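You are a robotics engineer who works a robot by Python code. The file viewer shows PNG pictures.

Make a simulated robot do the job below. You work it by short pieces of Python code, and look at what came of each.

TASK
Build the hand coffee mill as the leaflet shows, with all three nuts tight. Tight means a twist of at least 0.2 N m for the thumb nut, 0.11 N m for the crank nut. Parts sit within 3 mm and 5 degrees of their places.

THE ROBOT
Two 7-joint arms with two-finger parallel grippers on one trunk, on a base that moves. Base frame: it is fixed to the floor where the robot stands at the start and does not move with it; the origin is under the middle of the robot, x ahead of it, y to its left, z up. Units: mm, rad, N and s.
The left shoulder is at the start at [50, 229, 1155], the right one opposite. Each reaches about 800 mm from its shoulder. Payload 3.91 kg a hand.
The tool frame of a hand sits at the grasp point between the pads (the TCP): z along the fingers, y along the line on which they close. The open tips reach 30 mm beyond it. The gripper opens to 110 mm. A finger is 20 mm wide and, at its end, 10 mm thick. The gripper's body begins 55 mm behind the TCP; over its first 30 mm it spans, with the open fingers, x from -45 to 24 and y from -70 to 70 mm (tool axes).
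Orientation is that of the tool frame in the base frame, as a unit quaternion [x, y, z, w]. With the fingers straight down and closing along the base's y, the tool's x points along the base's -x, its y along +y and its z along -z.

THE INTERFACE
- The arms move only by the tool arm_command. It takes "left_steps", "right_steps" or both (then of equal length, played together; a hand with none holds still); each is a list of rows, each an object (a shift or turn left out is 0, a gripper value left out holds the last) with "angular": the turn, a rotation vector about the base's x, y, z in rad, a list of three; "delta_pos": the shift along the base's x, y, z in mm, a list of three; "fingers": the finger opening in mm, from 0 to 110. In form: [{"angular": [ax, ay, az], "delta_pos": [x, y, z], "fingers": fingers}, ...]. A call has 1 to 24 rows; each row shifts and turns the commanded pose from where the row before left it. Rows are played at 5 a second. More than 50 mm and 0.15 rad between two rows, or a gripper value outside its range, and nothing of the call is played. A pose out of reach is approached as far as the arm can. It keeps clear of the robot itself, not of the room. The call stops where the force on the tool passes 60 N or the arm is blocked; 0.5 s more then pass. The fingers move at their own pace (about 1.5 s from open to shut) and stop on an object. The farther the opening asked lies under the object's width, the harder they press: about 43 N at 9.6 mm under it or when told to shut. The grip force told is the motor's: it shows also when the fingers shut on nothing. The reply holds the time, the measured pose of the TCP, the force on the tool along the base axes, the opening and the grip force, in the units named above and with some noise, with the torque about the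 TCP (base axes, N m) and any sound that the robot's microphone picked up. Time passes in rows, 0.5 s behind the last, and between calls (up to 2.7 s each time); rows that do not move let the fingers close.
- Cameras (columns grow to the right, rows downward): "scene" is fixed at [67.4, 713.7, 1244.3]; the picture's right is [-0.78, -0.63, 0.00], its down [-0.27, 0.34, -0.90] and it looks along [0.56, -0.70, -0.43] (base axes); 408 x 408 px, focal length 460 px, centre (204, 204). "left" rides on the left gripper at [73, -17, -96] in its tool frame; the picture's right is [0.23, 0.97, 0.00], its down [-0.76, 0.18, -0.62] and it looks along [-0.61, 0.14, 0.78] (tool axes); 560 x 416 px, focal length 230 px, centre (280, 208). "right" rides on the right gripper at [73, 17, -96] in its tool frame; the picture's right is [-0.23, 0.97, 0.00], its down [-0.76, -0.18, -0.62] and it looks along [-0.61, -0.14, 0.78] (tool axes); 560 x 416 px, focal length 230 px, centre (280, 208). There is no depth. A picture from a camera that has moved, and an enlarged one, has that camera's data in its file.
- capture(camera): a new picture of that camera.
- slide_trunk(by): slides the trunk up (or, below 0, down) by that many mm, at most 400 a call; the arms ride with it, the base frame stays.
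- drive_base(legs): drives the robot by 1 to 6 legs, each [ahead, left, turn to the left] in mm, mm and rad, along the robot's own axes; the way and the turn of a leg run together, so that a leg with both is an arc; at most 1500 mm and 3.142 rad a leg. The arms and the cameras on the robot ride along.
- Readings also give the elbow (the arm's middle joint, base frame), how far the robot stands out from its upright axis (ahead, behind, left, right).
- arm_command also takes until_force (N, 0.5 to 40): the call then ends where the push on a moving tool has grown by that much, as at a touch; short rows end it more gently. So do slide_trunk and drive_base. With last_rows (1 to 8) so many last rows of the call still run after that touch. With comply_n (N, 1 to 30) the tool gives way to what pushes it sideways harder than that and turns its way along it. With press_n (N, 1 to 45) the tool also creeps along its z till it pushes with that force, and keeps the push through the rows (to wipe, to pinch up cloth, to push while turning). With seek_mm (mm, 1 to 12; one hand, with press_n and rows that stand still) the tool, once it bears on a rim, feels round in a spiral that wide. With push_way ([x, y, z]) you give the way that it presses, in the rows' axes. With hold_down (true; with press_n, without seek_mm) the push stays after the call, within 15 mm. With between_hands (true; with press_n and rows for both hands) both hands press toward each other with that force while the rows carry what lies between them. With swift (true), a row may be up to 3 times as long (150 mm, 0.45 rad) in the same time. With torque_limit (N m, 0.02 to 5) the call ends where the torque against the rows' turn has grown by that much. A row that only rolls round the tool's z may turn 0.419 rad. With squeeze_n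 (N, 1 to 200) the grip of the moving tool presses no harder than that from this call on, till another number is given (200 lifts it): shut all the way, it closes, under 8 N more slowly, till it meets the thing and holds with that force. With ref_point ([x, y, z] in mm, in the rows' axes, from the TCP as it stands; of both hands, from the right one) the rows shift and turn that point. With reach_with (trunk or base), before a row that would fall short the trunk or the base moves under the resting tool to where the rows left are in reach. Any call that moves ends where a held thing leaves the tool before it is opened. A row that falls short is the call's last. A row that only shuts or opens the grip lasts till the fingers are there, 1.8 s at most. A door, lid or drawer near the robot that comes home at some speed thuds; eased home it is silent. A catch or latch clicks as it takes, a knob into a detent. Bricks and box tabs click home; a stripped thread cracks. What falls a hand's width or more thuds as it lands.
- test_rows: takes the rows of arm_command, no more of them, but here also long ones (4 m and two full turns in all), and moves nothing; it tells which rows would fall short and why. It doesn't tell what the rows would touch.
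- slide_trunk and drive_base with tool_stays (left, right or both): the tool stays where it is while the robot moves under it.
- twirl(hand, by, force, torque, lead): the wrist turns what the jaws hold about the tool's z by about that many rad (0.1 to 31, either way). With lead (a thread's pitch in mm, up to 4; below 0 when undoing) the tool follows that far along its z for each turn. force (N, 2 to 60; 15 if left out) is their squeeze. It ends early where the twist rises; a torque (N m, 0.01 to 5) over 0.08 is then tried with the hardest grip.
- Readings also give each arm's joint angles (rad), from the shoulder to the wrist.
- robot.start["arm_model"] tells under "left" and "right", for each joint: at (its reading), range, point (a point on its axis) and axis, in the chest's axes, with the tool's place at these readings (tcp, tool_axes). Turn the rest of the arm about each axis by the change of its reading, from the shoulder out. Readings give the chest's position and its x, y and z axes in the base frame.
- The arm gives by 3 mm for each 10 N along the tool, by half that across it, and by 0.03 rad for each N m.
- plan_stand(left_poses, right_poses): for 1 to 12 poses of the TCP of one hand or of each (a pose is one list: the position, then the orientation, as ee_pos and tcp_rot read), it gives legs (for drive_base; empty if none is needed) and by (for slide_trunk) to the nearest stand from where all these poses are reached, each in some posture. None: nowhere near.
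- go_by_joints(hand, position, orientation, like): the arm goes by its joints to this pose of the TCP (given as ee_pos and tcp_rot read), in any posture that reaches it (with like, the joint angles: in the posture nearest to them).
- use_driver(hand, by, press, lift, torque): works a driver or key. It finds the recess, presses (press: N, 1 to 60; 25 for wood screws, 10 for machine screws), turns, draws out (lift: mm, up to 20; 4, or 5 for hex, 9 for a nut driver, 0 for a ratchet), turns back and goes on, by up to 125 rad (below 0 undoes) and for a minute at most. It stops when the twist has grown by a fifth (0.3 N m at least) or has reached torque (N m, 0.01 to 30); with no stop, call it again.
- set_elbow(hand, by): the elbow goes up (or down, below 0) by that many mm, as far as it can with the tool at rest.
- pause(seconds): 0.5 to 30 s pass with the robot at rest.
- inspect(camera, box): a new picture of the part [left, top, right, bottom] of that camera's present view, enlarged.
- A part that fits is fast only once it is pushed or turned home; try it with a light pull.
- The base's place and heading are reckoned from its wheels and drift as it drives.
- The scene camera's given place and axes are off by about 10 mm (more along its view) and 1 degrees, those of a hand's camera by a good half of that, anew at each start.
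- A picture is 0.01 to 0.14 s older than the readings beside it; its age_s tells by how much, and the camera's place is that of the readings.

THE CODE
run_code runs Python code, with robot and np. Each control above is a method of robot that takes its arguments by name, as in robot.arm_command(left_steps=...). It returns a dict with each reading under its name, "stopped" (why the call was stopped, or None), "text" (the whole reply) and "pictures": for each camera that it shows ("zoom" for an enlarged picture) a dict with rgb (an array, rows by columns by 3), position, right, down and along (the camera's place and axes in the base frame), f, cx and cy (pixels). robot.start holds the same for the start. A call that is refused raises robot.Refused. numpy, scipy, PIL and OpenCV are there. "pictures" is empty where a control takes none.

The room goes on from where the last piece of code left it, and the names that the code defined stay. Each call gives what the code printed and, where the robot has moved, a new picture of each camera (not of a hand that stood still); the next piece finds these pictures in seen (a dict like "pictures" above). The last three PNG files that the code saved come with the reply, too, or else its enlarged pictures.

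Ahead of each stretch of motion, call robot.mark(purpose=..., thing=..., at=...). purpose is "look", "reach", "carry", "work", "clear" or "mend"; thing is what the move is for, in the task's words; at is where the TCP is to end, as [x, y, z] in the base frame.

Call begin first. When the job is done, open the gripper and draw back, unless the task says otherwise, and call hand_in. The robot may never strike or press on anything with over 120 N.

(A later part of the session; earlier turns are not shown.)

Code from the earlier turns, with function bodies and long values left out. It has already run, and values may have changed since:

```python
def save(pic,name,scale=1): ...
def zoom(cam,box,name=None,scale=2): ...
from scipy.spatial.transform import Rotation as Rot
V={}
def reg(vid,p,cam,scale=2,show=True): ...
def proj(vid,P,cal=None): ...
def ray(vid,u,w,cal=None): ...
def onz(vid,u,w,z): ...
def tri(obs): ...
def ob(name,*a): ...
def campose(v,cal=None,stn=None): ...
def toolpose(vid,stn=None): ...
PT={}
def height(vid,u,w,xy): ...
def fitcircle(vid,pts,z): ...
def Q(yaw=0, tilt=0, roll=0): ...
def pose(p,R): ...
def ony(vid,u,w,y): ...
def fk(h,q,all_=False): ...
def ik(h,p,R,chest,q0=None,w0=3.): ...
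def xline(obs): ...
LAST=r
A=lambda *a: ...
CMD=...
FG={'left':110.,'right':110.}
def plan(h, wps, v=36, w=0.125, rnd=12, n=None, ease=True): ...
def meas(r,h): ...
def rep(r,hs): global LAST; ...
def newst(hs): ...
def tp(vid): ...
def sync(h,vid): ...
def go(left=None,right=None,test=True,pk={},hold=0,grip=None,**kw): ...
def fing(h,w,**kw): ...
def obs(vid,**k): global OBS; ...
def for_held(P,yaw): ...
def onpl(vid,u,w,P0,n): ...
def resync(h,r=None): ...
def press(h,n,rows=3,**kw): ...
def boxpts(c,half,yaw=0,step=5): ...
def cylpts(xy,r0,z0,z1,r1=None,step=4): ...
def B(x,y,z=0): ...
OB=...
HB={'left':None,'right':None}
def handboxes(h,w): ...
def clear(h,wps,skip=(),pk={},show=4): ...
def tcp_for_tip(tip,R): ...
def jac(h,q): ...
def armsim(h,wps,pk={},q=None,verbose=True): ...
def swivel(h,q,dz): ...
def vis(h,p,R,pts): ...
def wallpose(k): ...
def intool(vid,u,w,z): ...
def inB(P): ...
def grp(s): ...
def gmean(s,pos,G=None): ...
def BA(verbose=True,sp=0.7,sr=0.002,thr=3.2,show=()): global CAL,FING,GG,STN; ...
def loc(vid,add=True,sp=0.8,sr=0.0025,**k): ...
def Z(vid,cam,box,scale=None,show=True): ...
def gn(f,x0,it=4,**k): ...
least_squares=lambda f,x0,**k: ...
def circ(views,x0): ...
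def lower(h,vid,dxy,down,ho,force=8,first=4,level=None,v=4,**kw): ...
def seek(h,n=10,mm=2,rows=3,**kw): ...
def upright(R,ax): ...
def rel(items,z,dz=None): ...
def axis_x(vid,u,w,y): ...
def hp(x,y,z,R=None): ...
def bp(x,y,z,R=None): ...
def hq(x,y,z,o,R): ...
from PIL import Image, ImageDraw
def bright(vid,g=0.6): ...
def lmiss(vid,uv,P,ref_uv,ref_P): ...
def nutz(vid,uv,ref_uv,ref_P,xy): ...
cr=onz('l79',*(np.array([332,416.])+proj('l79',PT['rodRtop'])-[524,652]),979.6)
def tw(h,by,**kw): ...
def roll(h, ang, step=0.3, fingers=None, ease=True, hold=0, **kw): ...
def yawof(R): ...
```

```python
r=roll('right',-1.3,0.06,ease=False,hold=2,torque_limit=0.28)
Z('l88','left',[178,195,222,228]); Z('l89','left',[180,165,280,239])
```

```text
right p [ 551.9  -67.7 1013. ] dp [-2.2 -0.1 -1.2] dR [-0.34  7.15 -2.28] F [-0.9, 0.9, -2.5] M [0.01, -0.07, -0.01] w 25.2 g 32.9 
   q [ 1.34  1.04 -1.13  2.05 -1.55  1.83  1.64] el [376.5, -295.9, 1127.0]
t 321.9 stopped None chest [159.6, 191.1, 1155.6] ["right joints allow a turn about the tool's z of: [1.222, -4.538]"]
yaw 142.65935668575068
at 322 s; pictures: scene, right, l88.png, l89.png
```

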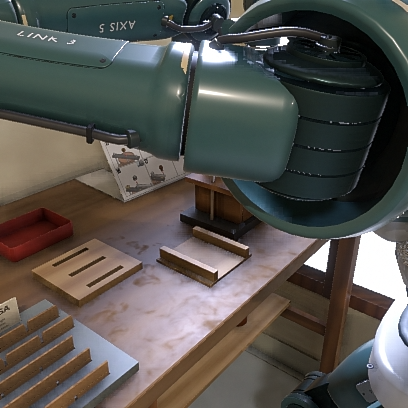

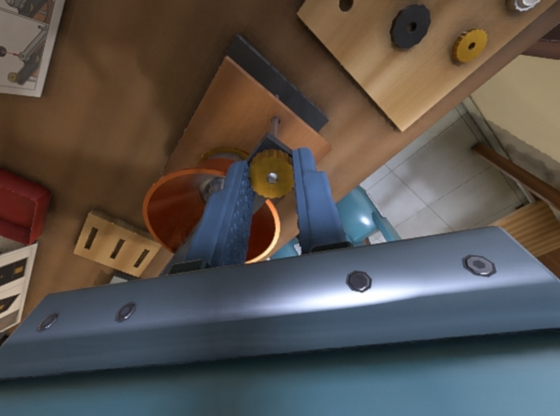

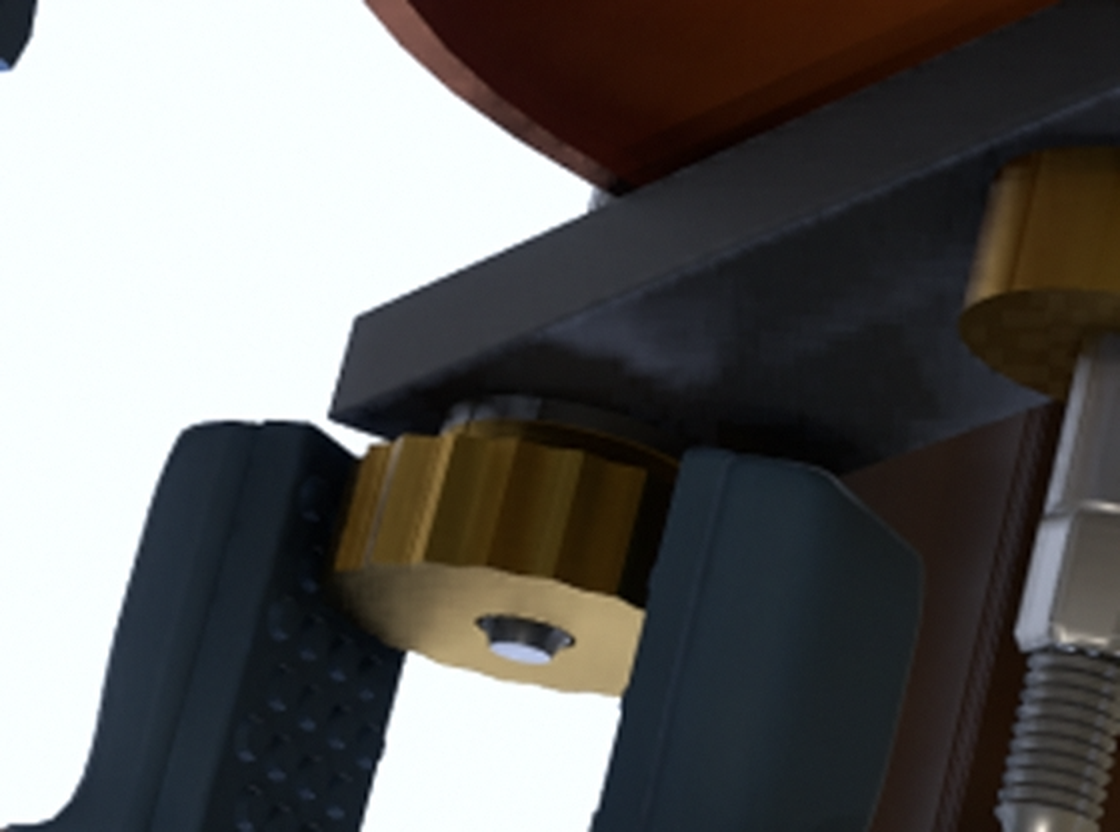

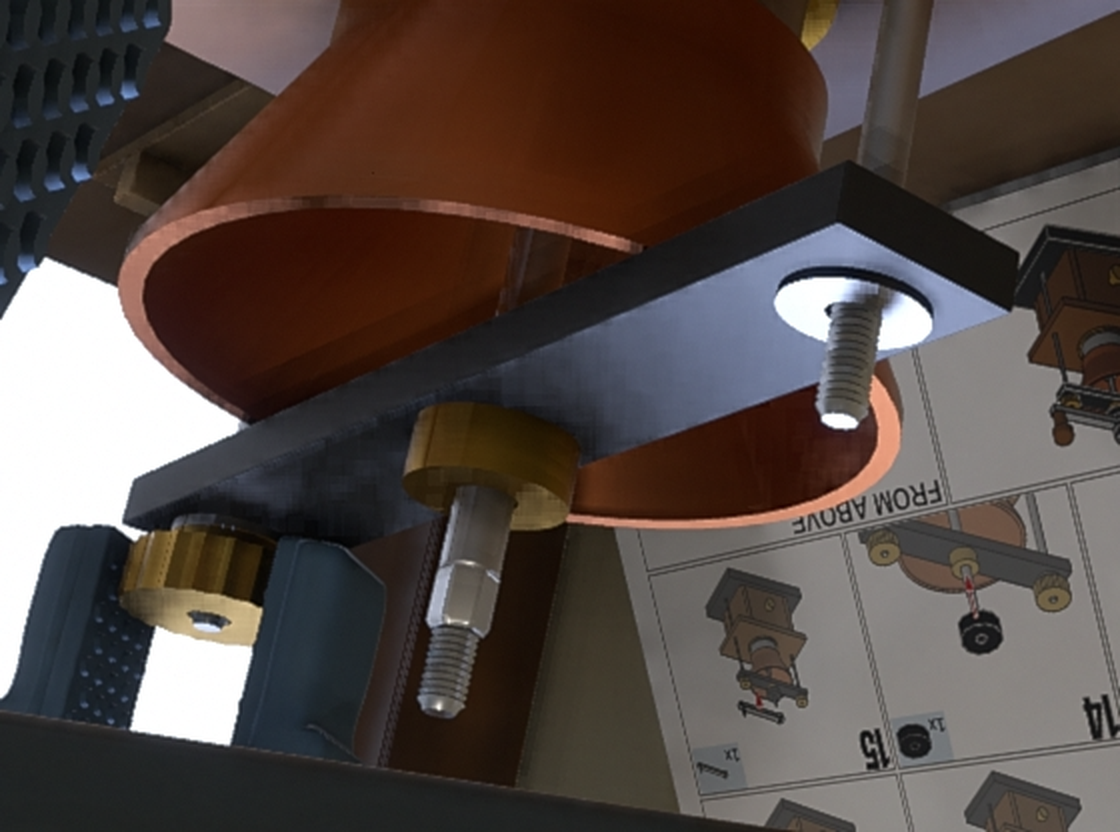

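```python
fing('right',35)
roll('right',np.radians(150),0.33)
fing('right',12,squeeze_n=35)
r=roll('right',-1.65,0.075,ease=False,hold=2,torque_limit=0.28)
Z('l90','left',[180,165,280,239])
```

```text
right p [ 552.   -67.4 1013.6] dp [-2.1  0.2 -0.6] dR [-2.26  1.46 -2.31] F [0.6, 0.2, 0.3] M [-0.01, -0.04, 0.0] w 35.1 g 0.0 
   q [ 1.34  1.04 -1.13  2.05 -1.55  1.84  1.64] el [376.5, -295.9, 1127.0]
t 323.3 stopped None chest [159.5, 191.2, 1155.7] ["right joints allow a turn about the tool's z of: [1.222, -4.538]"]
right p [ 552.8  -66.8 1013.2] dp [-1.3  0.8 -1. ] dR [ 1.23 -9.37 -0.73] F [0.0, 0.5, -0.1] M [0.0, -0.01, -0.02] w 35.1 g 0.0 
   q [ 1.33  1.04 -1.12  2.07 -1.57  1.85 -0.97] el [378.7, -300.5, 1124.4]
t 325.5 stopped None chest [160.1, 190.0, 1155.9] ["right joints allow a turn about the tool's z of: [3.84, -1.92]"]
yaw -67.25421651397411
right p [ 554.5  -66.7 1013.6] dp [ 0.4  0.9 -0.6] dR [ 2.33 -0.48  3.66] F [1.8, 1.6, 0.3] M [0.02, 0.0, -0.05] w 24.7 g 33.6 
   q [ 1.33  1.04 -1.12  2.06 -1.57  1.85 -0.98] el [381.7, -297.9, 1122.7]
t 326.4 stopped None chest [160.4, 190.2, 1155.9] ["right joints allow a turn about the tool's z of: [3.84, -1.92]"]
right p [ 554.8  -67.  1013.5] dp [ 0.7  0.6 -0.7] dR [ -1.87  -1.66 749.23] F [0.0, 1.2, 1.2] M [0.04, -0.01, -0.2] w 24.1 g 30.4 
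   q [ 1.33  1.03 -1.13  2.05 -1.56  1.85 -0.08] el [381.7, -298.0, 1126.1]
t 329.9 stopped stopped in row 13 (right hand): the torque grew by the amount asked; the commanded pose is now the measured one chest [160.7, 189.6, 1156.5] ["right joints allow a turn about the tool's z of: [2.967, -2.793]", 'stopped in row 13 (right hand): the torque grew by the amount asked; the commanded pose is now the measured one']
yaw -118.81820094857875
at 330 s; pictures: scene, right, l90.png
```

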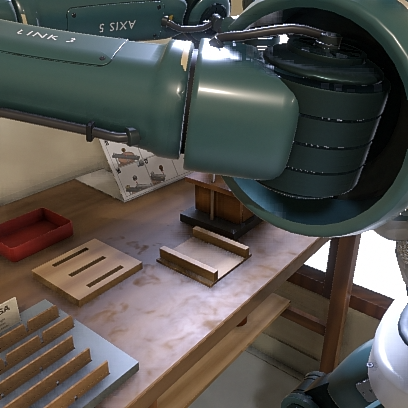

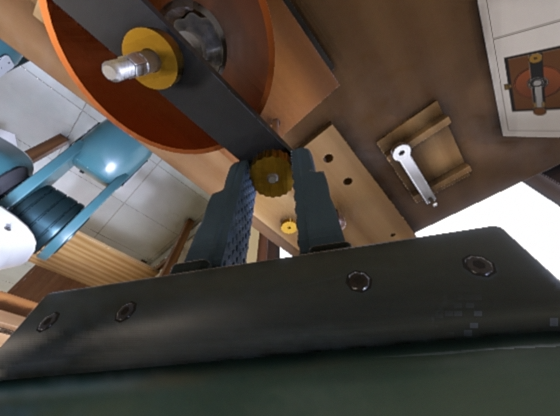

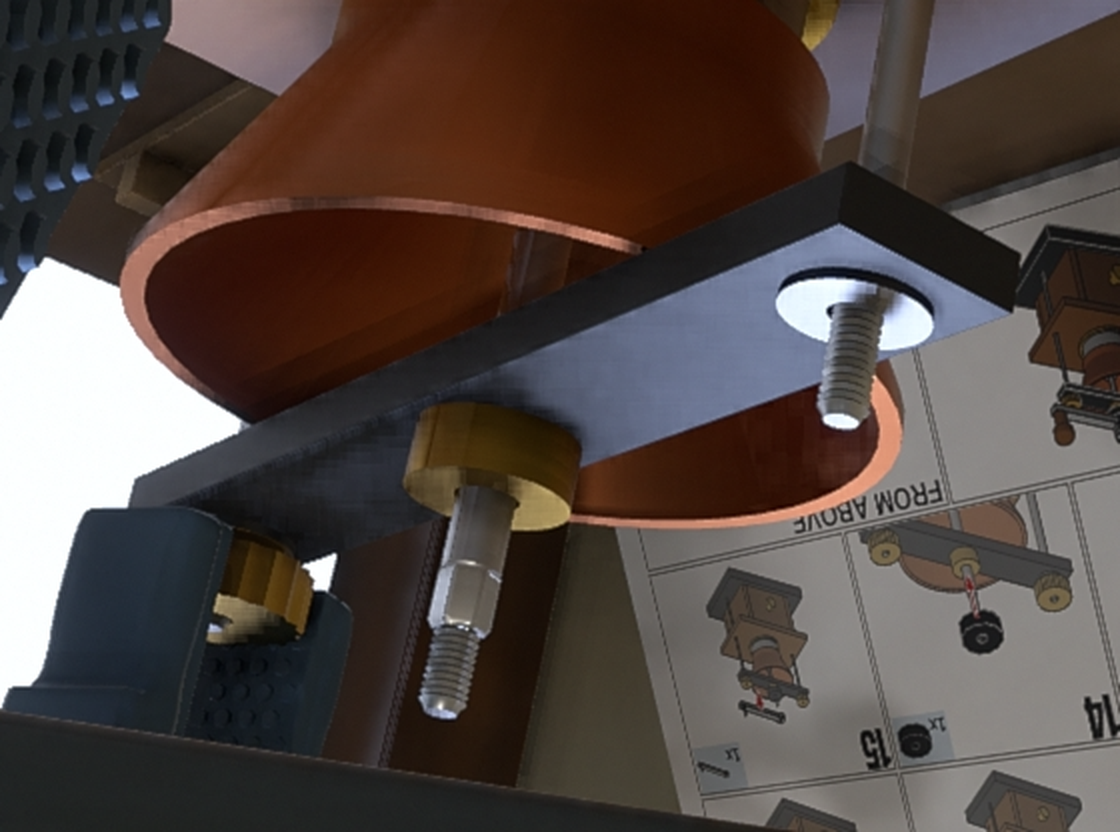

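```python
r=roll('right',-0.05,0.025,ease=False,hold=4)
```

```text
right p [ 554.8  -66.9 1013.5] dp [ 0.7  0.7 -0.7] dR [-0.9  -2.83 17.77] F [1.1, -2.5, 0.5] M [0.04, -0.03, 0.19] w 24.1 g 31.5 
   q [ 1.33  1.03 -1.13  2.05 -1.57  1.85 -0.04] el [381.7, -298.0, 1126.1]
t 331.2 stopped None chest [160.9, 189.3, 1156.5] ["right joints allow a turn about the tool's z of: [2.967, -2.967]"]
yaw -120.66644578235591
at 331 s; pictures: scene
```

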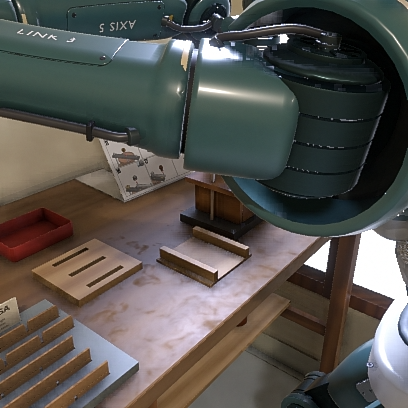

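```python
Z('r81','right',[230,140,320,207],show=False)
r=roll('right',-0.025,0.0125,ease=False,hold=4)
Z('r82','right',[230,140,320,207],show=False)
Image.fromarray(np.hstack([V['r81']['rgb'],V['r82']['rgb']]).astype(np.uint8)).save('cmp.png')
```

```text
right p [ 554.8  -67.  1013.5] dp [ 0.7  0.6 -0.7] dR [ 0.73 -1.94 19.45] F [0.1, 0.7, 0.1] M [-0.01, 0.02, 0.14] w 24.1 g 30.8 
   q [ 1.33  1.03 -1.13  2.05 -1.57  1.85 -0.02] el [381.7, -298.0, 1126.1]
t 332.5 stopped None chest [160.7, 189.5, 1156.5] ["right joints allow a turn about the tool's z of: [2.967, -2.967]"]
yaw -122.00156019681064
at 333 s; pictures: scene, cmp.png
```

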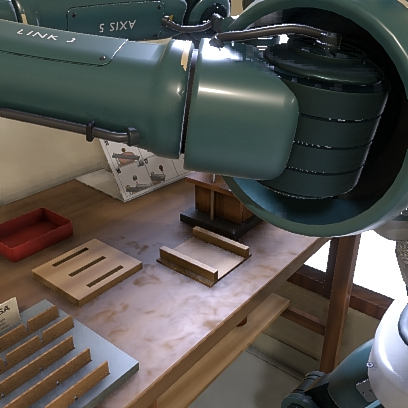

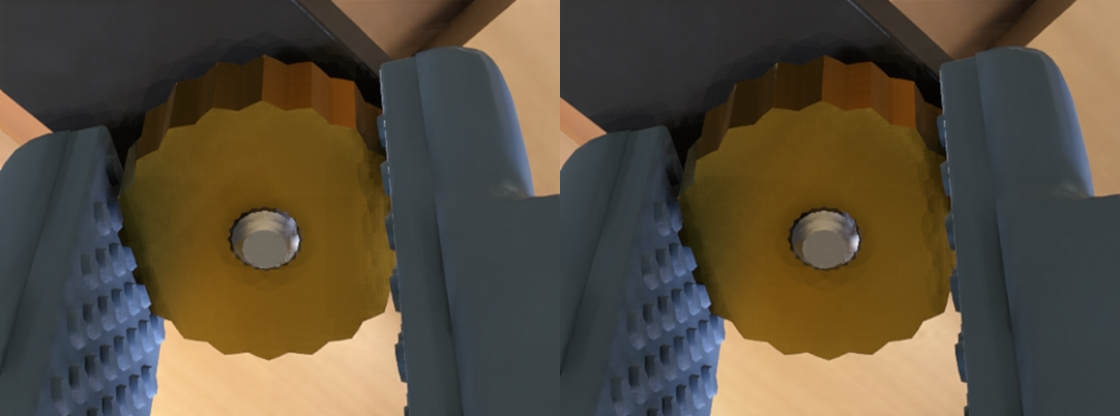

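```python
r=roll('right',-0.6,0.03,ease=False,hold=2,torque_limit=0.22)
Z('r83','right',[230,140,320,207],show=False)
Image.fromarray(np.hstack([V['r82']['rgb'],V['r83']['rgb']]).astype(np.uint8)).save('cmp.png')
print(r['text'])
```

```text
right p [ 554.8  -66.8 1013.5] dp [ 0.7  0.8 -0.7] dR [ -2.12  -2.59 564.9 ] F [-0.2, 0.4, 0.2] M [-0.01, -0.05, -0.11] w 24.1 g 31.4 
   q [ 1.33  1.03 -1.12  2.05 -1.57  1.85  0.03] el [381.7, -298.0, 1126.1]
t 333.6 stopped stopped in row 3 (right hand): the torque grew by the amount asked; the commanded pose is now the measured one chest [160.7, 189.5, 1156.5] ["right joints allow a turn about the tool's z of: [2.967, -2.967]", 'stopped in row 3 (right hand): the torque grew by the amount asked; the commanded pose is now the measured one']
yaw -125.12832819519151
t: 333.6
left_ee_pos: [472.4, 213.3, 1053.4]
left_tcp_rot: [0.445, 0.858, -0.12, 0.228]
left_contact_force: [-0.1, -0.7, 0.5]
left_moment: [-0.03, 0.01, 0.01]
left_grip_width: 110.2
left_grasp_force: 0.1
left_joint angles: [1.737, 0.641, -1.457, 2.426, -1.719, 1.265, -2.246]
left_elbow: [466.8, 587.4, 1201.1]
right_ee_pos: [554.8, -66.8, 1013.5]
right_tcp_rot: [0.888, 0.461, -0.004, 0.002]
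right_contact_force: [-0.2, 0.4, 0.2]
right_moment: [-0.01, -0.05, -0.11]
right_grip_width: 24.1
right_grasp_force: 31.4
right_joint angles: [1.332, 1.035, -1.124, 2.054, -1.567, 1.848, 0.033]
right_elbow: [381.7, -298.0, 1126.1]
right joints allow a turn about the tool's z of: [2.967, -2.967]
trunk travel left (down, up): [-377.0, 126.0]
robot x, y, heading: [159.0, 194.2, -0.003]
stands out: [477.0, 295.0, 459.0, 555.0]
chest position: [160.7, 189.5, 1156.5]
chest axes: [[1.0, -0.0015, 0.0], [0.0015, 1.0, 0.0], [0.0, 0.0, 1.0]]
stopped in row 3 (right hand): the torque grew by the amount asked; the commanded pose is now the measured one
at 334 s; pictures: scene, right, cmp.png
```

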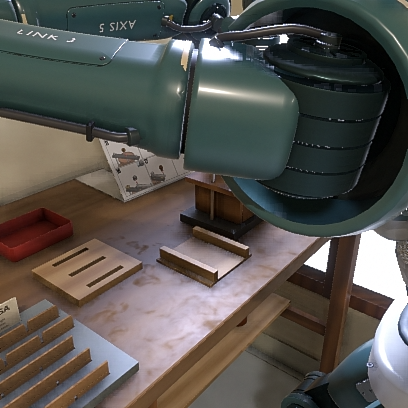

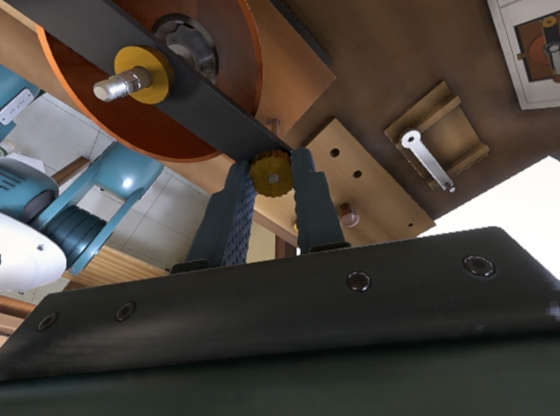

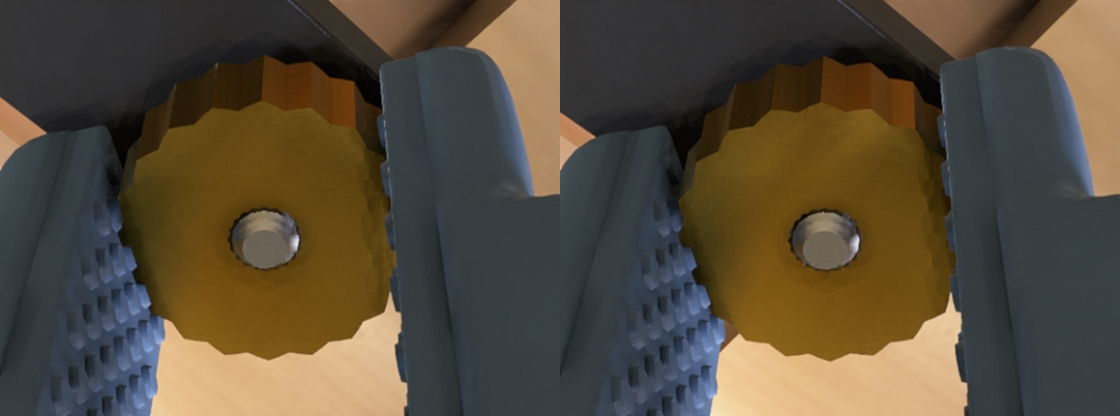

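```python
r=roll('right',-0.6,0.03,ease=False,hold=2,torque_limit=0.40)
Z('r84','right',[230,140,320,207],show=False)
Image.fromarray(np.hstack([V['r83']['rgb'],V['r84']['rgb']]).astype(np.uint8)).save('cmp.png')
Z('l91','left',[180,165,280,239])
```

```text
right p [ 554.9  -66.8 1013.5] dp [ 0.8  0.8 -0.7] dR [  1.89   0.29 571.39] F [-0.8, -0.4, 0.7] M [-0.02, 0.0, -0.19] w 24.1 g 31.5 
   q [ 1.33  1.03 -1.12  2.05 -1.57  1.85  0.06] el [381.7, -298.0, 1126.1]
t 334.5 stopped stopped in row 3 (right hand): the torque grew by the amount asked; the commanded pose is now the measured one chest [160.7, 189.5, 1156.5] ["right joints allow a turn about the tool's z of: [2.793, -2.967]", 'stopped in row 3 (right hand): the torque grew by the amount asked; the commanded pose is now the measured one']
yaw -126.76698661234786
at 335 s; pictures: scene, cmp.png, l91.png
```

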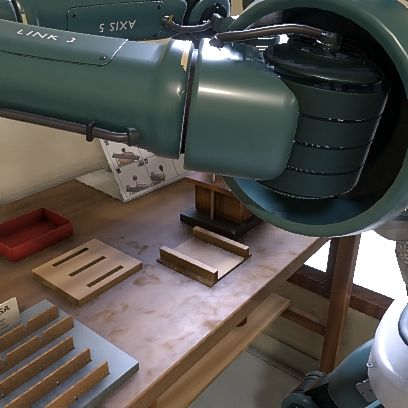

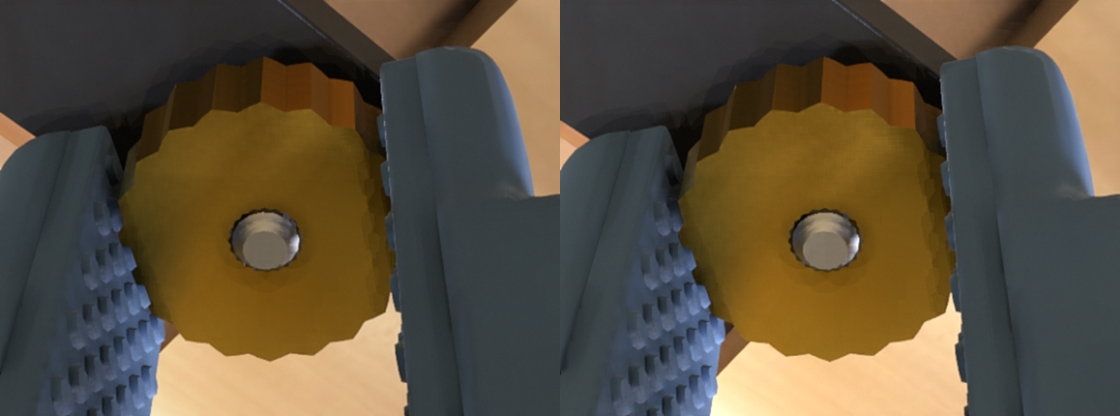

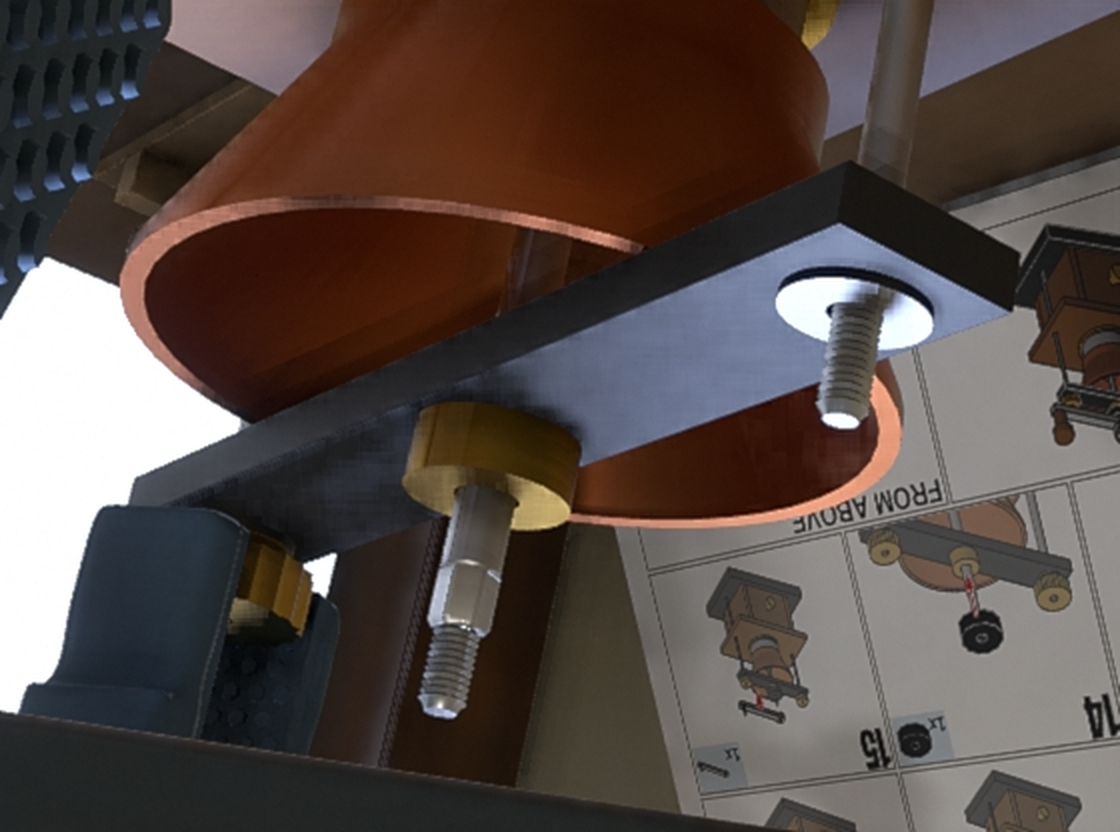

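```python
HB['right']=None
OB['nutR']=cylpts((554.3,-67.3),13.5,981,994)
OB['nuts']=np.vstack([cylpts((437,-226.1),13.5,816,828),cylpts((437,-276.2),13,816,836),cylpts((494.5,-197.6),17,816,826)])
robot.mark(purpose='clear',thing='first thumb nut',at=[554,-67,1040])
fing('right',36)
p,R=meas(LAST,'right'); CMD['right']=[A(554.3,-67.3,1013.6),R]
c0=CMD['right'][0]
Rn=Q(-90,0)
ph=A(437.0,-226.1,815.6+10+30)
wp=[(c0+[0,0,20],None),(c0+[-18,-26,26],None),(A(452,-205,960),Rn,40),(ph+[0,0,30],Rn),(ph,Rn)]
pk=dict(v=[14,24,40,30,12],rnd=8)
clear('right',wp,pk=pk,show=7)
robot.mark(purpose='reach',thing='second thumb nut',at=(ph-[0,0,8]).tolist())
go(right=wp,pk=pk)
Z('r85','right',[130,40,470,293]); Z('l92','left',[180,165,280,239])
```

```text
right p [ 554.9  -66.8 1013.5] dp [ 0.8  0.8 -0.7] dR [-1.76 -0.87  8.95] F [1.5, -0.5, -0.7] M [-0.01, 0.0, 0.01] w 36.1 g 0.1 
   q [ 1.33  1.03 -1.12  2.05 -1.57  1.85  0.05] el [381.7, -298.0, 1126.1]
t 335.1 stopped None chest [160.7, 189.5, 1156.5] ["right joints allow a turn about the tool's z of: [2.793, -2.967]"]
right 15 rows; bridge/tip-1 5@0, nutR/tip1 5@0, nuts/tip1 7@14, tray/tip1 10@14, hopper/tip-1 13@0, rodR/tip1 15@0, knob/fin1 20@14, table/tip1 25@14, bush2/tip-1 42@0
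right p [ 435.8 -224.9  854.6] dp [-1.2  1.2 -1. ] dR [ 1.41  1.41 -2.83] F [-0.5, 1.1, -0.3] M [-0.01, -0.01, 0.03] w 40.0 g 0.2 
   q [ 0.99  1.71 -1.45  2.2  -1.78  1.16 -1.03] el [188.7, -346.0, 1170.9]
t 338.4 stopped None chest [159.1, 189.6, 1154.3] ["right joints allow a turn about the tool's z of: [4.014, -1.92]"]
at 338 s; pictures: scene, right, r85.png, l92.png
```

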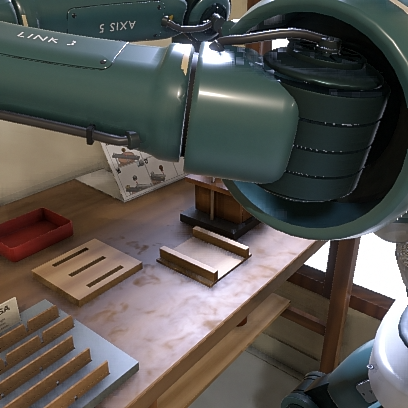

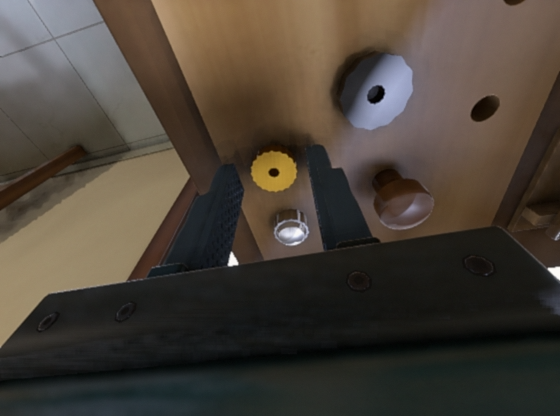

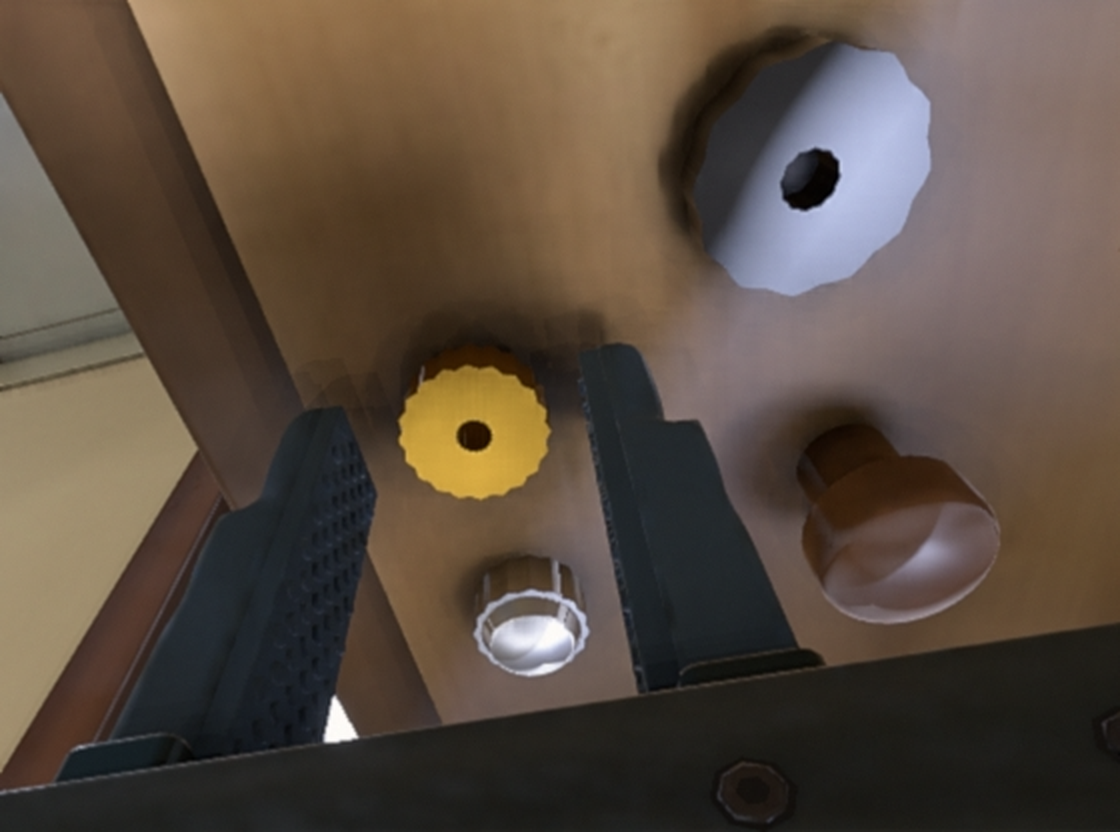

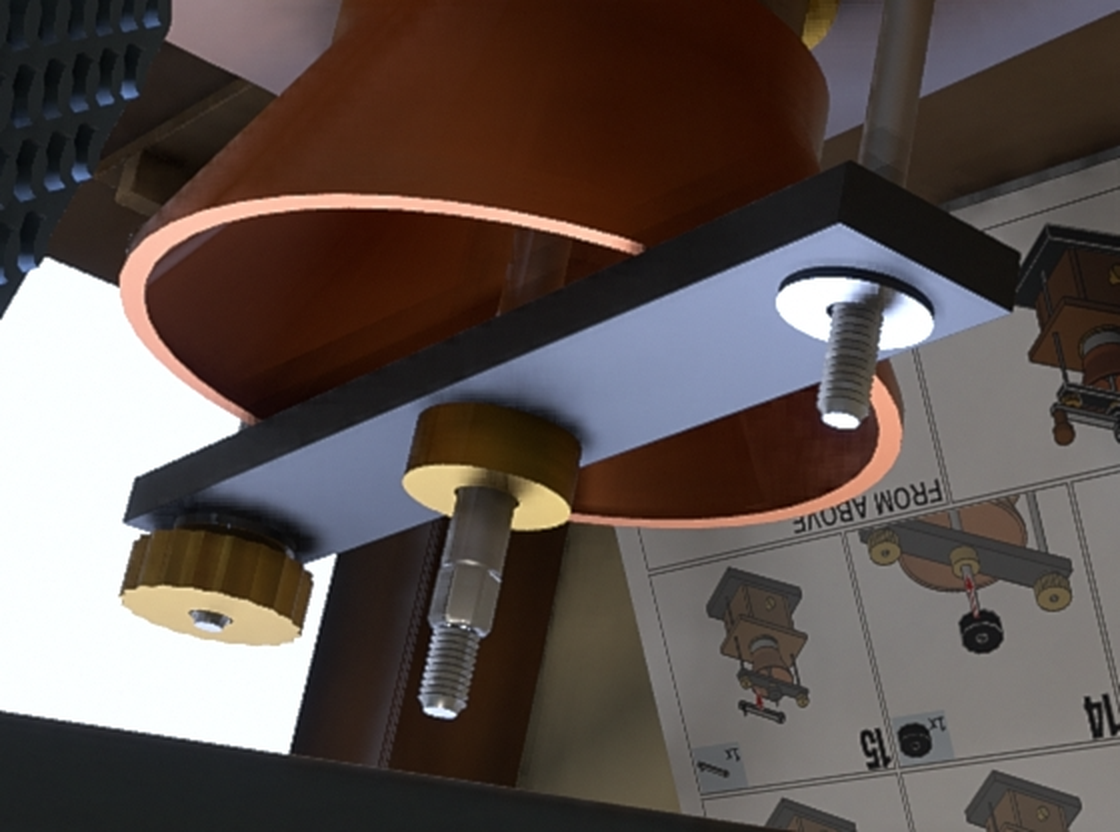

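```python
Z('r86','right',[0,0,560,416],show=False)
obs('r86',holeB=(970,216))
loc('r85',nutB=(474,436),wheel=(810,179))
p,R=tp('r85'); nt=onz('r85',474,436,828.1); print('tip',p+R.apply([0,0,30]),'nut in tool',R.inv().apply(nt-p), R.apply([0,0,1]))
print('chrome ring',[ (z,fitcircle('r85',[(474,630),(486,605),(508,593),(532,589),(560,595),(580,610),(590,633),(578,657)],z)) for z in (826,828,830)])
print('chrome',tri([('r85',532,631),('r24',226,268)]),'top',tri([('r85',532,645),('r24',200,287),('r49',618,741)]))
print('knob',tri([('r85',906,560),('r24',783,532),('r20',543,160)]))
sync('right','r85'); c0=CMD['right'][0]
tgt=A(nt[0],nt[1],817.6+30); print(tgt-c0)
go(right=[(tgt,Q(-90,0),33)],pk=dict(v=4))
Z('r87','right',[130,40,470,293]); Z('r88','right',[0,0,560,416],show=False)
```

```text
loc [ 1.49 -0.21 -1.05] [ 0.31 -1.01  0.09] res {}
 tool [ 436.48 -225.42  856.56] vs cmd [-0.52  0.68  0.96] [ 1.26 -0.06 -2.27]
tip [ 436.48 -225.38  826.56] nut in tool [-0.79  0.31 28.46] [ 0.  0. -1.]
chrome ring [(826, (array([ 436.44, -278.34]), np.float64(12.938664539782872), np.float64(0.3746812393181873))), (828, (array([ 436.76, -276.41]), np.float64(12.723245195818638), np.float64(0.3684430694540417))), (830, (array([ 437.09, -274.48]), np.float64(12.507825851867842), np.float64(0.3622048996153424)))]
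chrome (array([ 437.14, -275.49,  828.05]), [0.0708699404034776, 0.07086994040349939]) top (array([ 436.91, -276.27,  831.65]), [0.06971845753015299, 0.19584368144342032, 0.24699504761818994])
knob (array([ 505.  , -256.53,  846.56]), [0.329448460648629, 0.4601873581850343, 0.42383524349355506])
sync [-0.52  0.68  0.96] [ 1.26 -0.06 -2.27]
[ 0.31 -0.75 -8.96]
right p [ 435.6 -226.5  847.3] dp [-1.19 -0.33 -0.3 ] dR [2.83 2.83 5.66] F [-0.2, 0.4, -0.1] M [0.02, 0.01, 0.01] w 33.1 g 0.0 
   q [ 0.98  1.7  -1.46  2.18 -1.8   1.14 -1.04] el [193.1, -351.2, 1166.5]
t 340.0 stopped None chest [159.1, 189.6, 1154.3] ["right joints allow a turn about the tool's z of: [4.014, -1.92]"]
at 340 s; pictures: scene, right, r87.png
```

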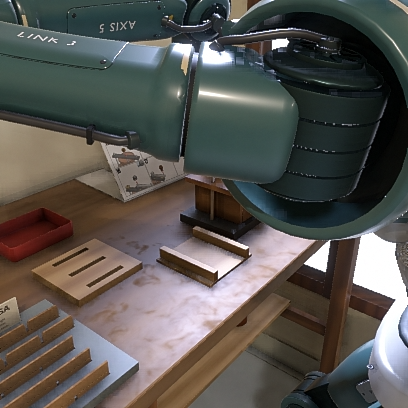

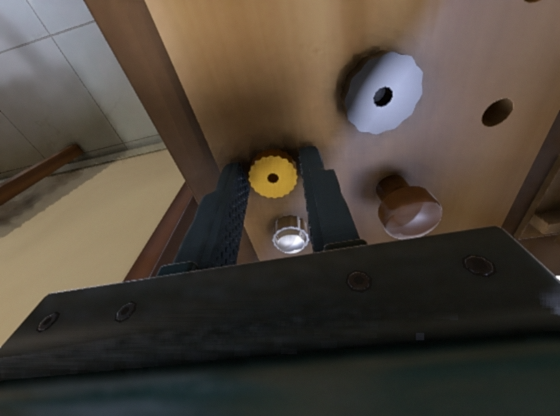

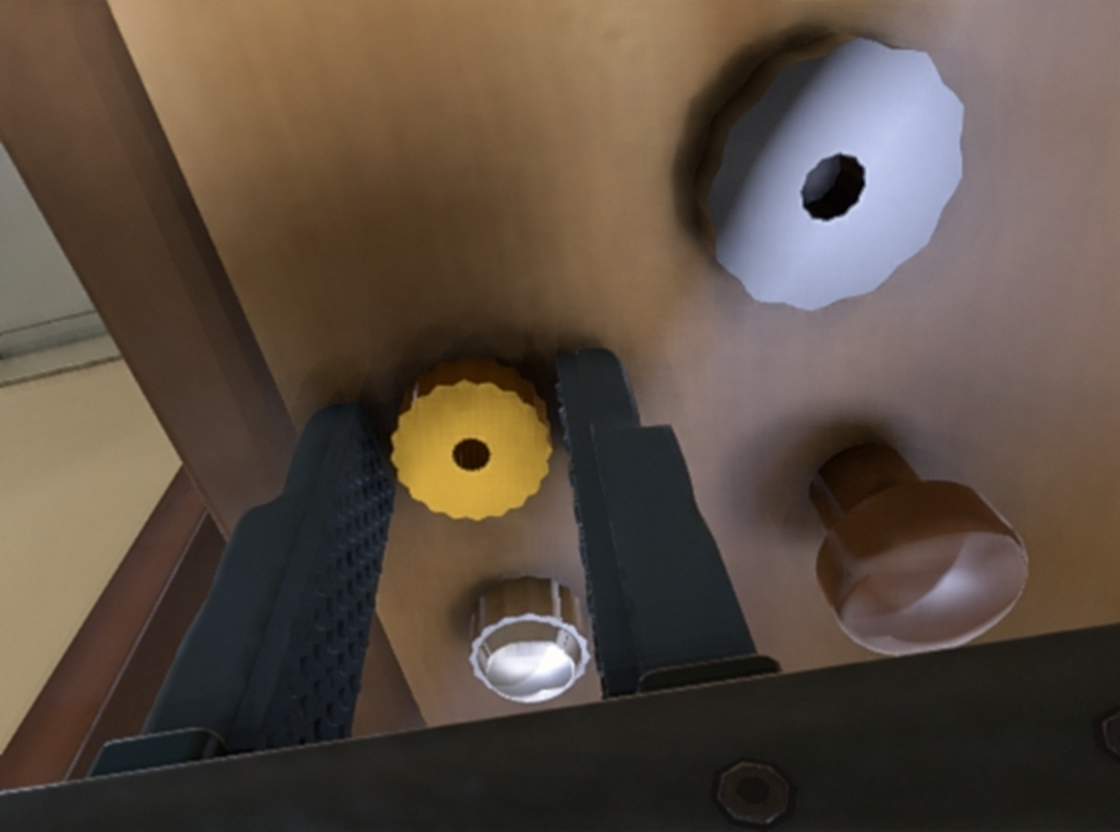

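```python
obs('r88',holeB=(995,224))
loc('r87',nutB=(471,454),wheel=(833,187))
p,R=tp('r87'); no=R.inv().apply(onz('r87',471,454,828.1)-p); print('tip',p+R.apply([0,0,30]),'nut in tool',no, R.apply([0,0,1]))
if abs(no[0])<0.8:
    sync('right','r87')
    fing('right',10,squeeze_n=30)
    no[1]=0
    Rr=CMD['right'][1]; Rt=Q(-90,0)
    HB['right']=(no+[0,0,6.2],A(13,13,6.2),Rot.identity(),26)
    OB['nuts']=np.vstack([cylpts((437,-276.2),13,816,836),cylpts((494.5,-197.6),17,816,826)])
    c0=CMD['right'][0]
    BIAS=A(0.5,0,-1)
    wp=[(c0+[0,0,22],Rr),(c0+[10,25,120],Rt),(hq(490,-50,1020,no,Rt),Rt),(hq(518,60,1030,no,Rt),Rt),(hq(551.7,82.7,1030,no,Rt)+BIAS,Rt),(hq(551.7,82.7,1021,no,Rt)+BIAS,Rt),(hq(551.7,82.7,1012,no,Rt)+BIAS,Rt)]
    pk=dict(v=[12,34,38,34,20,10,6],rnd=6)
    clear('right',wp,pk=pk,show=7)
    robot.mark(purpose='carry',thing='second thumb nut',at=hq(551.7,82.7,997,no,Rt).tolist())
    go(right=wp,pk=pk,hold=2)
    Z('r89','right',[190,40,370,220]); Z('l93','left',[230,175,290,220])
```

```text
loc [ 0.98 -0.42  0.37] [-0.75 -0.8  -0.62] res {}
 tool [ 436.65 -226.94  847.59] vs cmd [-0.14 -0.77 -0.01] [-1.3   1.56  7.99]
tip [ 436.61 -226.98  817.59] nut in tool [ 0.91  0.43 19.49] [-0. -0. -1.]
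at 340 s; pictures: none, as the robot has not moved
```

```python
sync('right','r87'); c0=CMD['right'][0]
go(right=[(c0+[0.3,0.6,0],None)],pk=dict(v=1,n=2),grip=10,squeeze_n=30)
Z('r89','right',[210,120,340,217])
```

```text
sync [-0.14 -0.77 -0.01] [-1.3   1.56  7.99]
right p [ 436.5 -226.8  846.6] dp [-0.45 -0.46 -0.99] dR [ 4.12  1.28 -2.34] F [-0.2, 0.1, 0.2] M [-0.01, 0.02, 0.01] w 26.0 g 25.8 
   q [ 0.98  1.7  -1.46  2.18 -1.8   1.14 -1.04] el [193.1, -347.4, 1165.6]
t 340.9 stopped None chest [159.2, 189.5, 1154.3] ["right joints allow a turn about the tool's z of: [4.014, -1.92]"]
at 341 s; pictures: scene, right, r89.png
```

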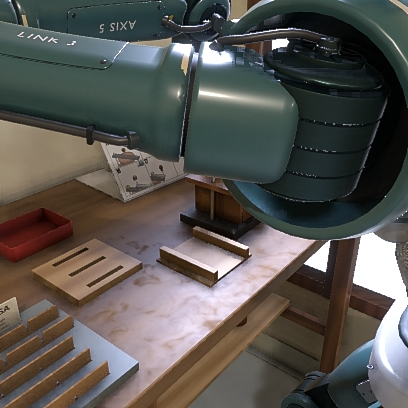

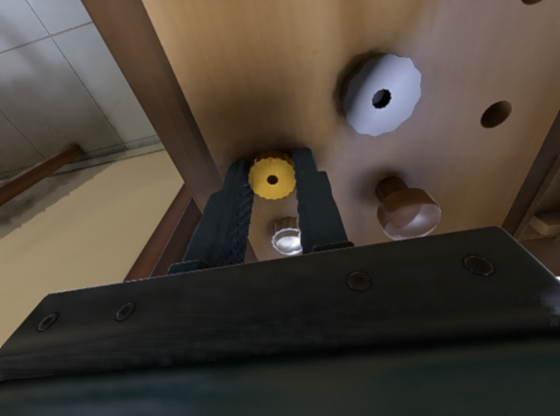

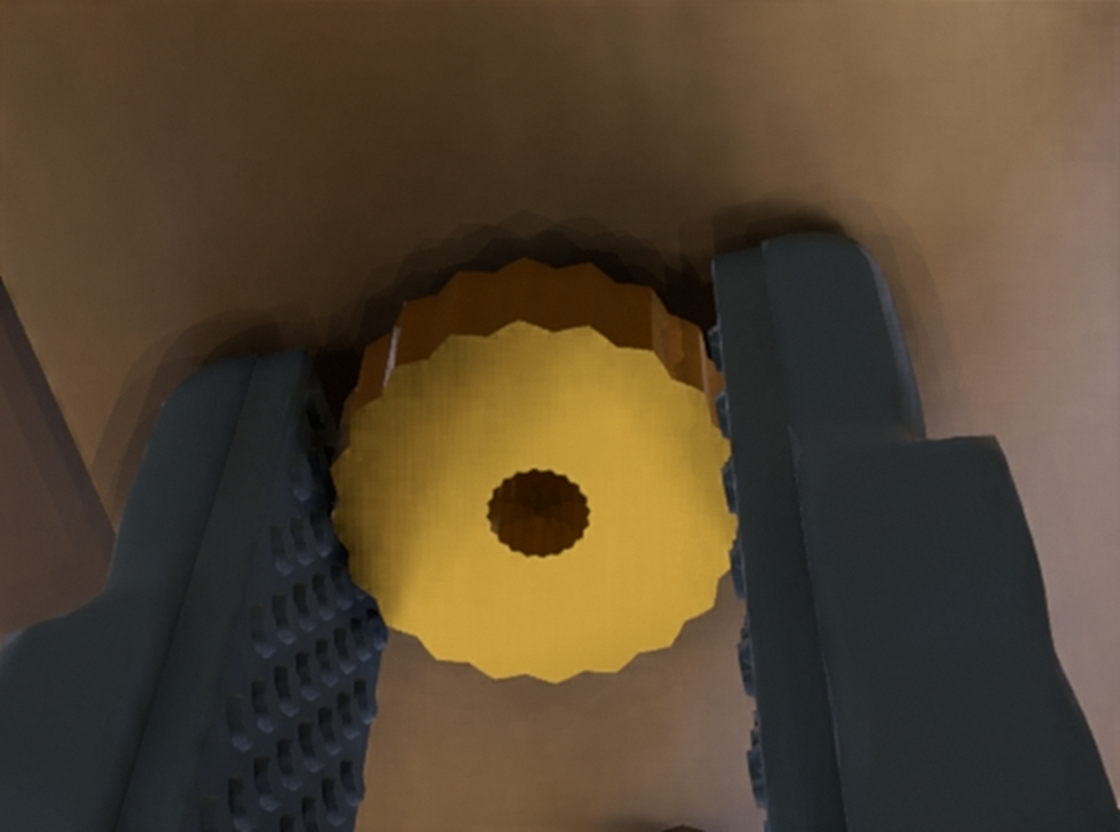

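```python
no=intool('r89',538,513,19.2); print(no)
Rr=CMD['right'][1]; Rt=Q(-90,0)
HB['right']=(no+[0,0,6.2],A(13,13,6.2),Rot.identity(),26)
OB['nuts']=np.vstack([cylpts((437,-276.2),13,816,836),cylpts((494.5,-197.6),17,816,826)])
c0=CMD['right'][0]
BIAS=A(0.5,0,-1)
wp=[(c0+[0,0,22],Rr),(c0+[10,25,120],Rt),(hq(485,-50,1020,no,Rt),Rt),(hq(510,62,1030,no,Rt),Rt),(hq(551.7,82.7,1030,no,Rt)+BIAS,Rt),(hq(551.7,82.7,1021,no,Rt)+BIAS,Rt),(hq(551.7,82.7,1012,no,Rt)+BIAS,Rt)]
pk=dict(v=[12,34,38,34,20,10,6],rnd=6)
clear('right',wp,pk=pk,show=7)
robot.mark(purpose='carry',thing='second thumb nut',at=hq(551.7,82.7,997,no,Rt).tolist())
go(right=wp,pk=pk,hold=2)
Z('r90','right',[190,60,370,194]); Z('l93','left',[230,175,290,220])
```

```text
[ 0.07 -0.06 19.2 ]
right 20 rows; tray/held 2@0, rodL/held 5@19, table/held 16@0, bridge/held 19@19, nuts/tip1 22@0, shaft/tip1 25@12, knob/fin1 26@0, hopper/held 28@19, bush2/tip1 32@12
right p [ 553.1   84.  1030.2] dp [0.84 1.37 0.  ] dR [ 2.83  0.   -2.83] F [0.0, -0.7, -0.3] M [0.01, -0.04, 0.0] w 25.9 g 25.9 
   q [ 1.62  0.62 -1.42  1.97 -1.47  1.72 -0.2 ] el [474.6, -202.0, 1174.0]
t 345.4 stopped None chest [160.6, 189.8, 1158.2] ["right joints allow a turn about the tool's z of: [3.142, -2.793]"]
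at 345 s; pictures: scene, right, r90.png, l93.png
```

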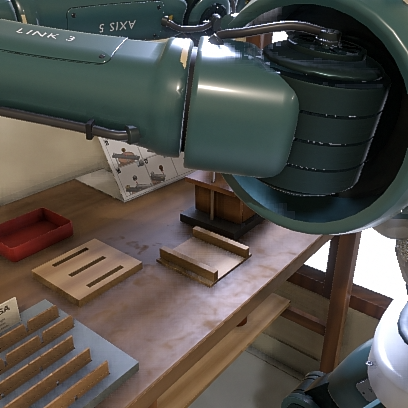

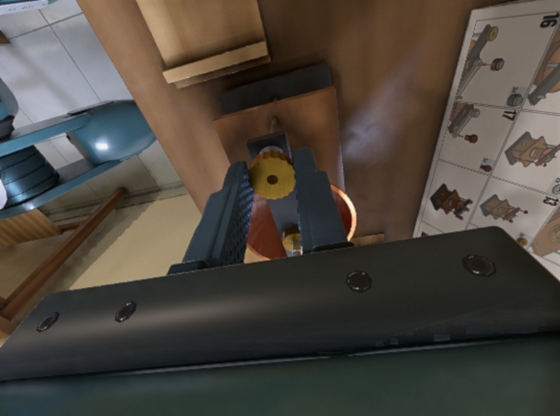

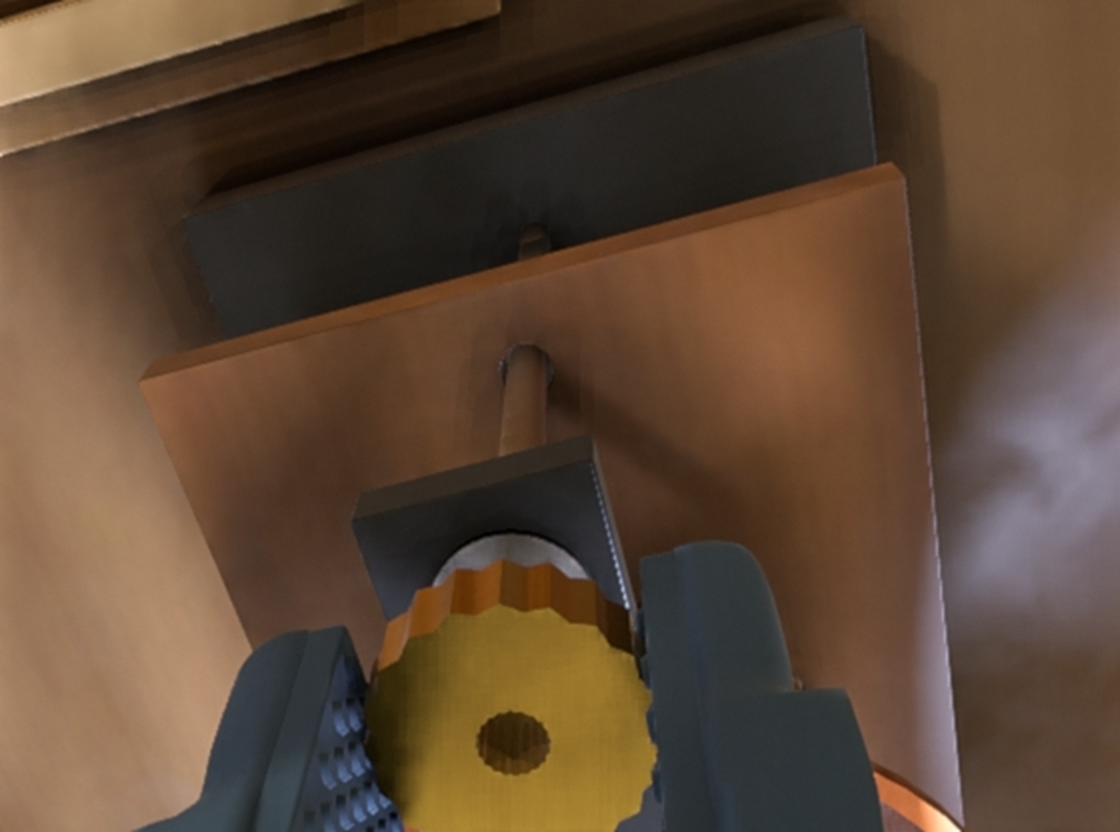

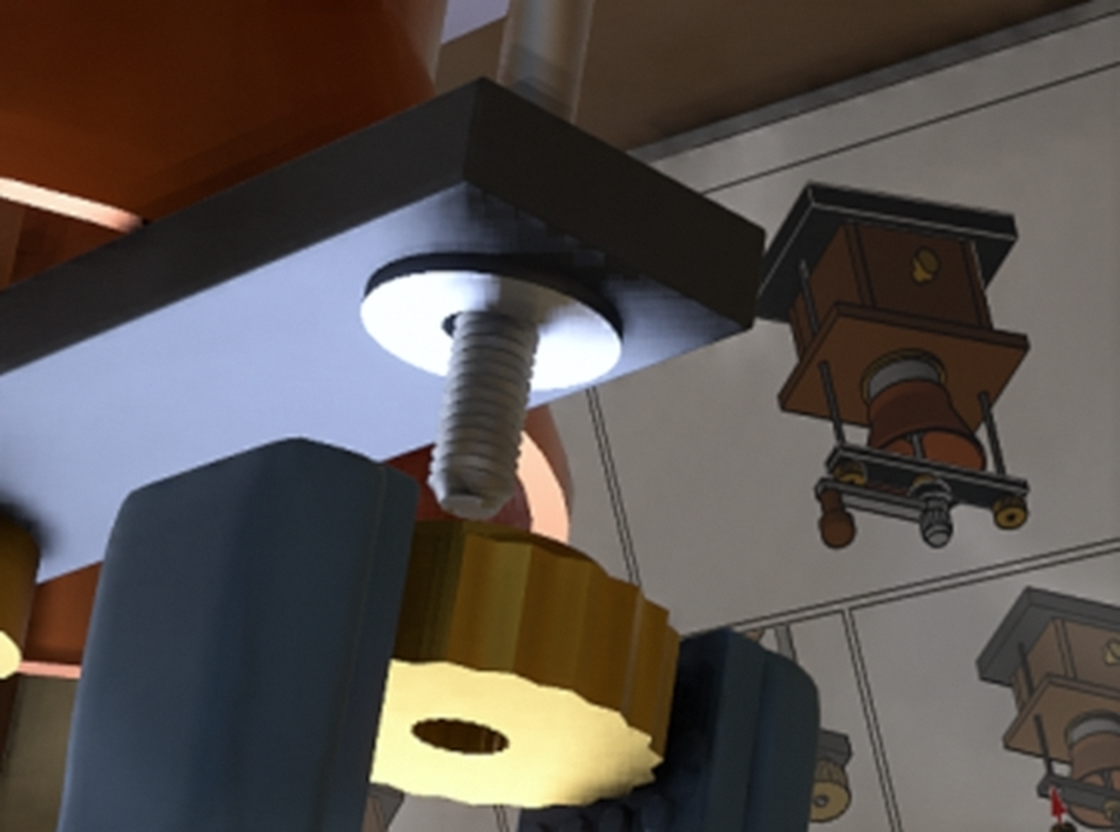

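```python
loc('r90',uFL=(139,381),uBL=(905,178),bFL=(184,217),bBL=(863,27))
p,R=tp('r90'); nt=p+R.apply(no); print('top',nt,R.apply([0,0,1]))
print('rod at plate',onz('r90',526,369,899.8))
wc=fitcircle('r90',[(433,583),(447,560),(475,541),(510,534),(545,540),(572,556),(590,580)],981.2); print('washer',wc)
print('left miss',lmiss('l93',(461,736),nt,(470,505),PT['rodLtop']))
uv=np.array([461,736.])+proj('l93',PT['rodLtop'])-[470,505]
print(tri([('r90',513,742),('l93',*uv)]))
```

```text
loc [ 0.81  0.43 -0.58] [-0.75  1.91  3.72] res {}
 tool [ 553.45   84.26 1030.47] vs cmd [1.19 1.62 0.27] [-1.48  2.43  3.76]
top [ 553.34   84.29 1011.27] [-0. -0. -1.]
rod at plate [551.59  82.39 899.8 ]
washer (array([551.88,  82.14]), np.float64(9.073605126910685), np.float64(0.04889490817740061))
left miss [-0.28 -0.25  0.07]
(array([ 553.19,   84.23, 1011.23]), [0.2522556304074224, 0.25225563040727816])
at 345 s; pictures: none, as the robot has not moved
```

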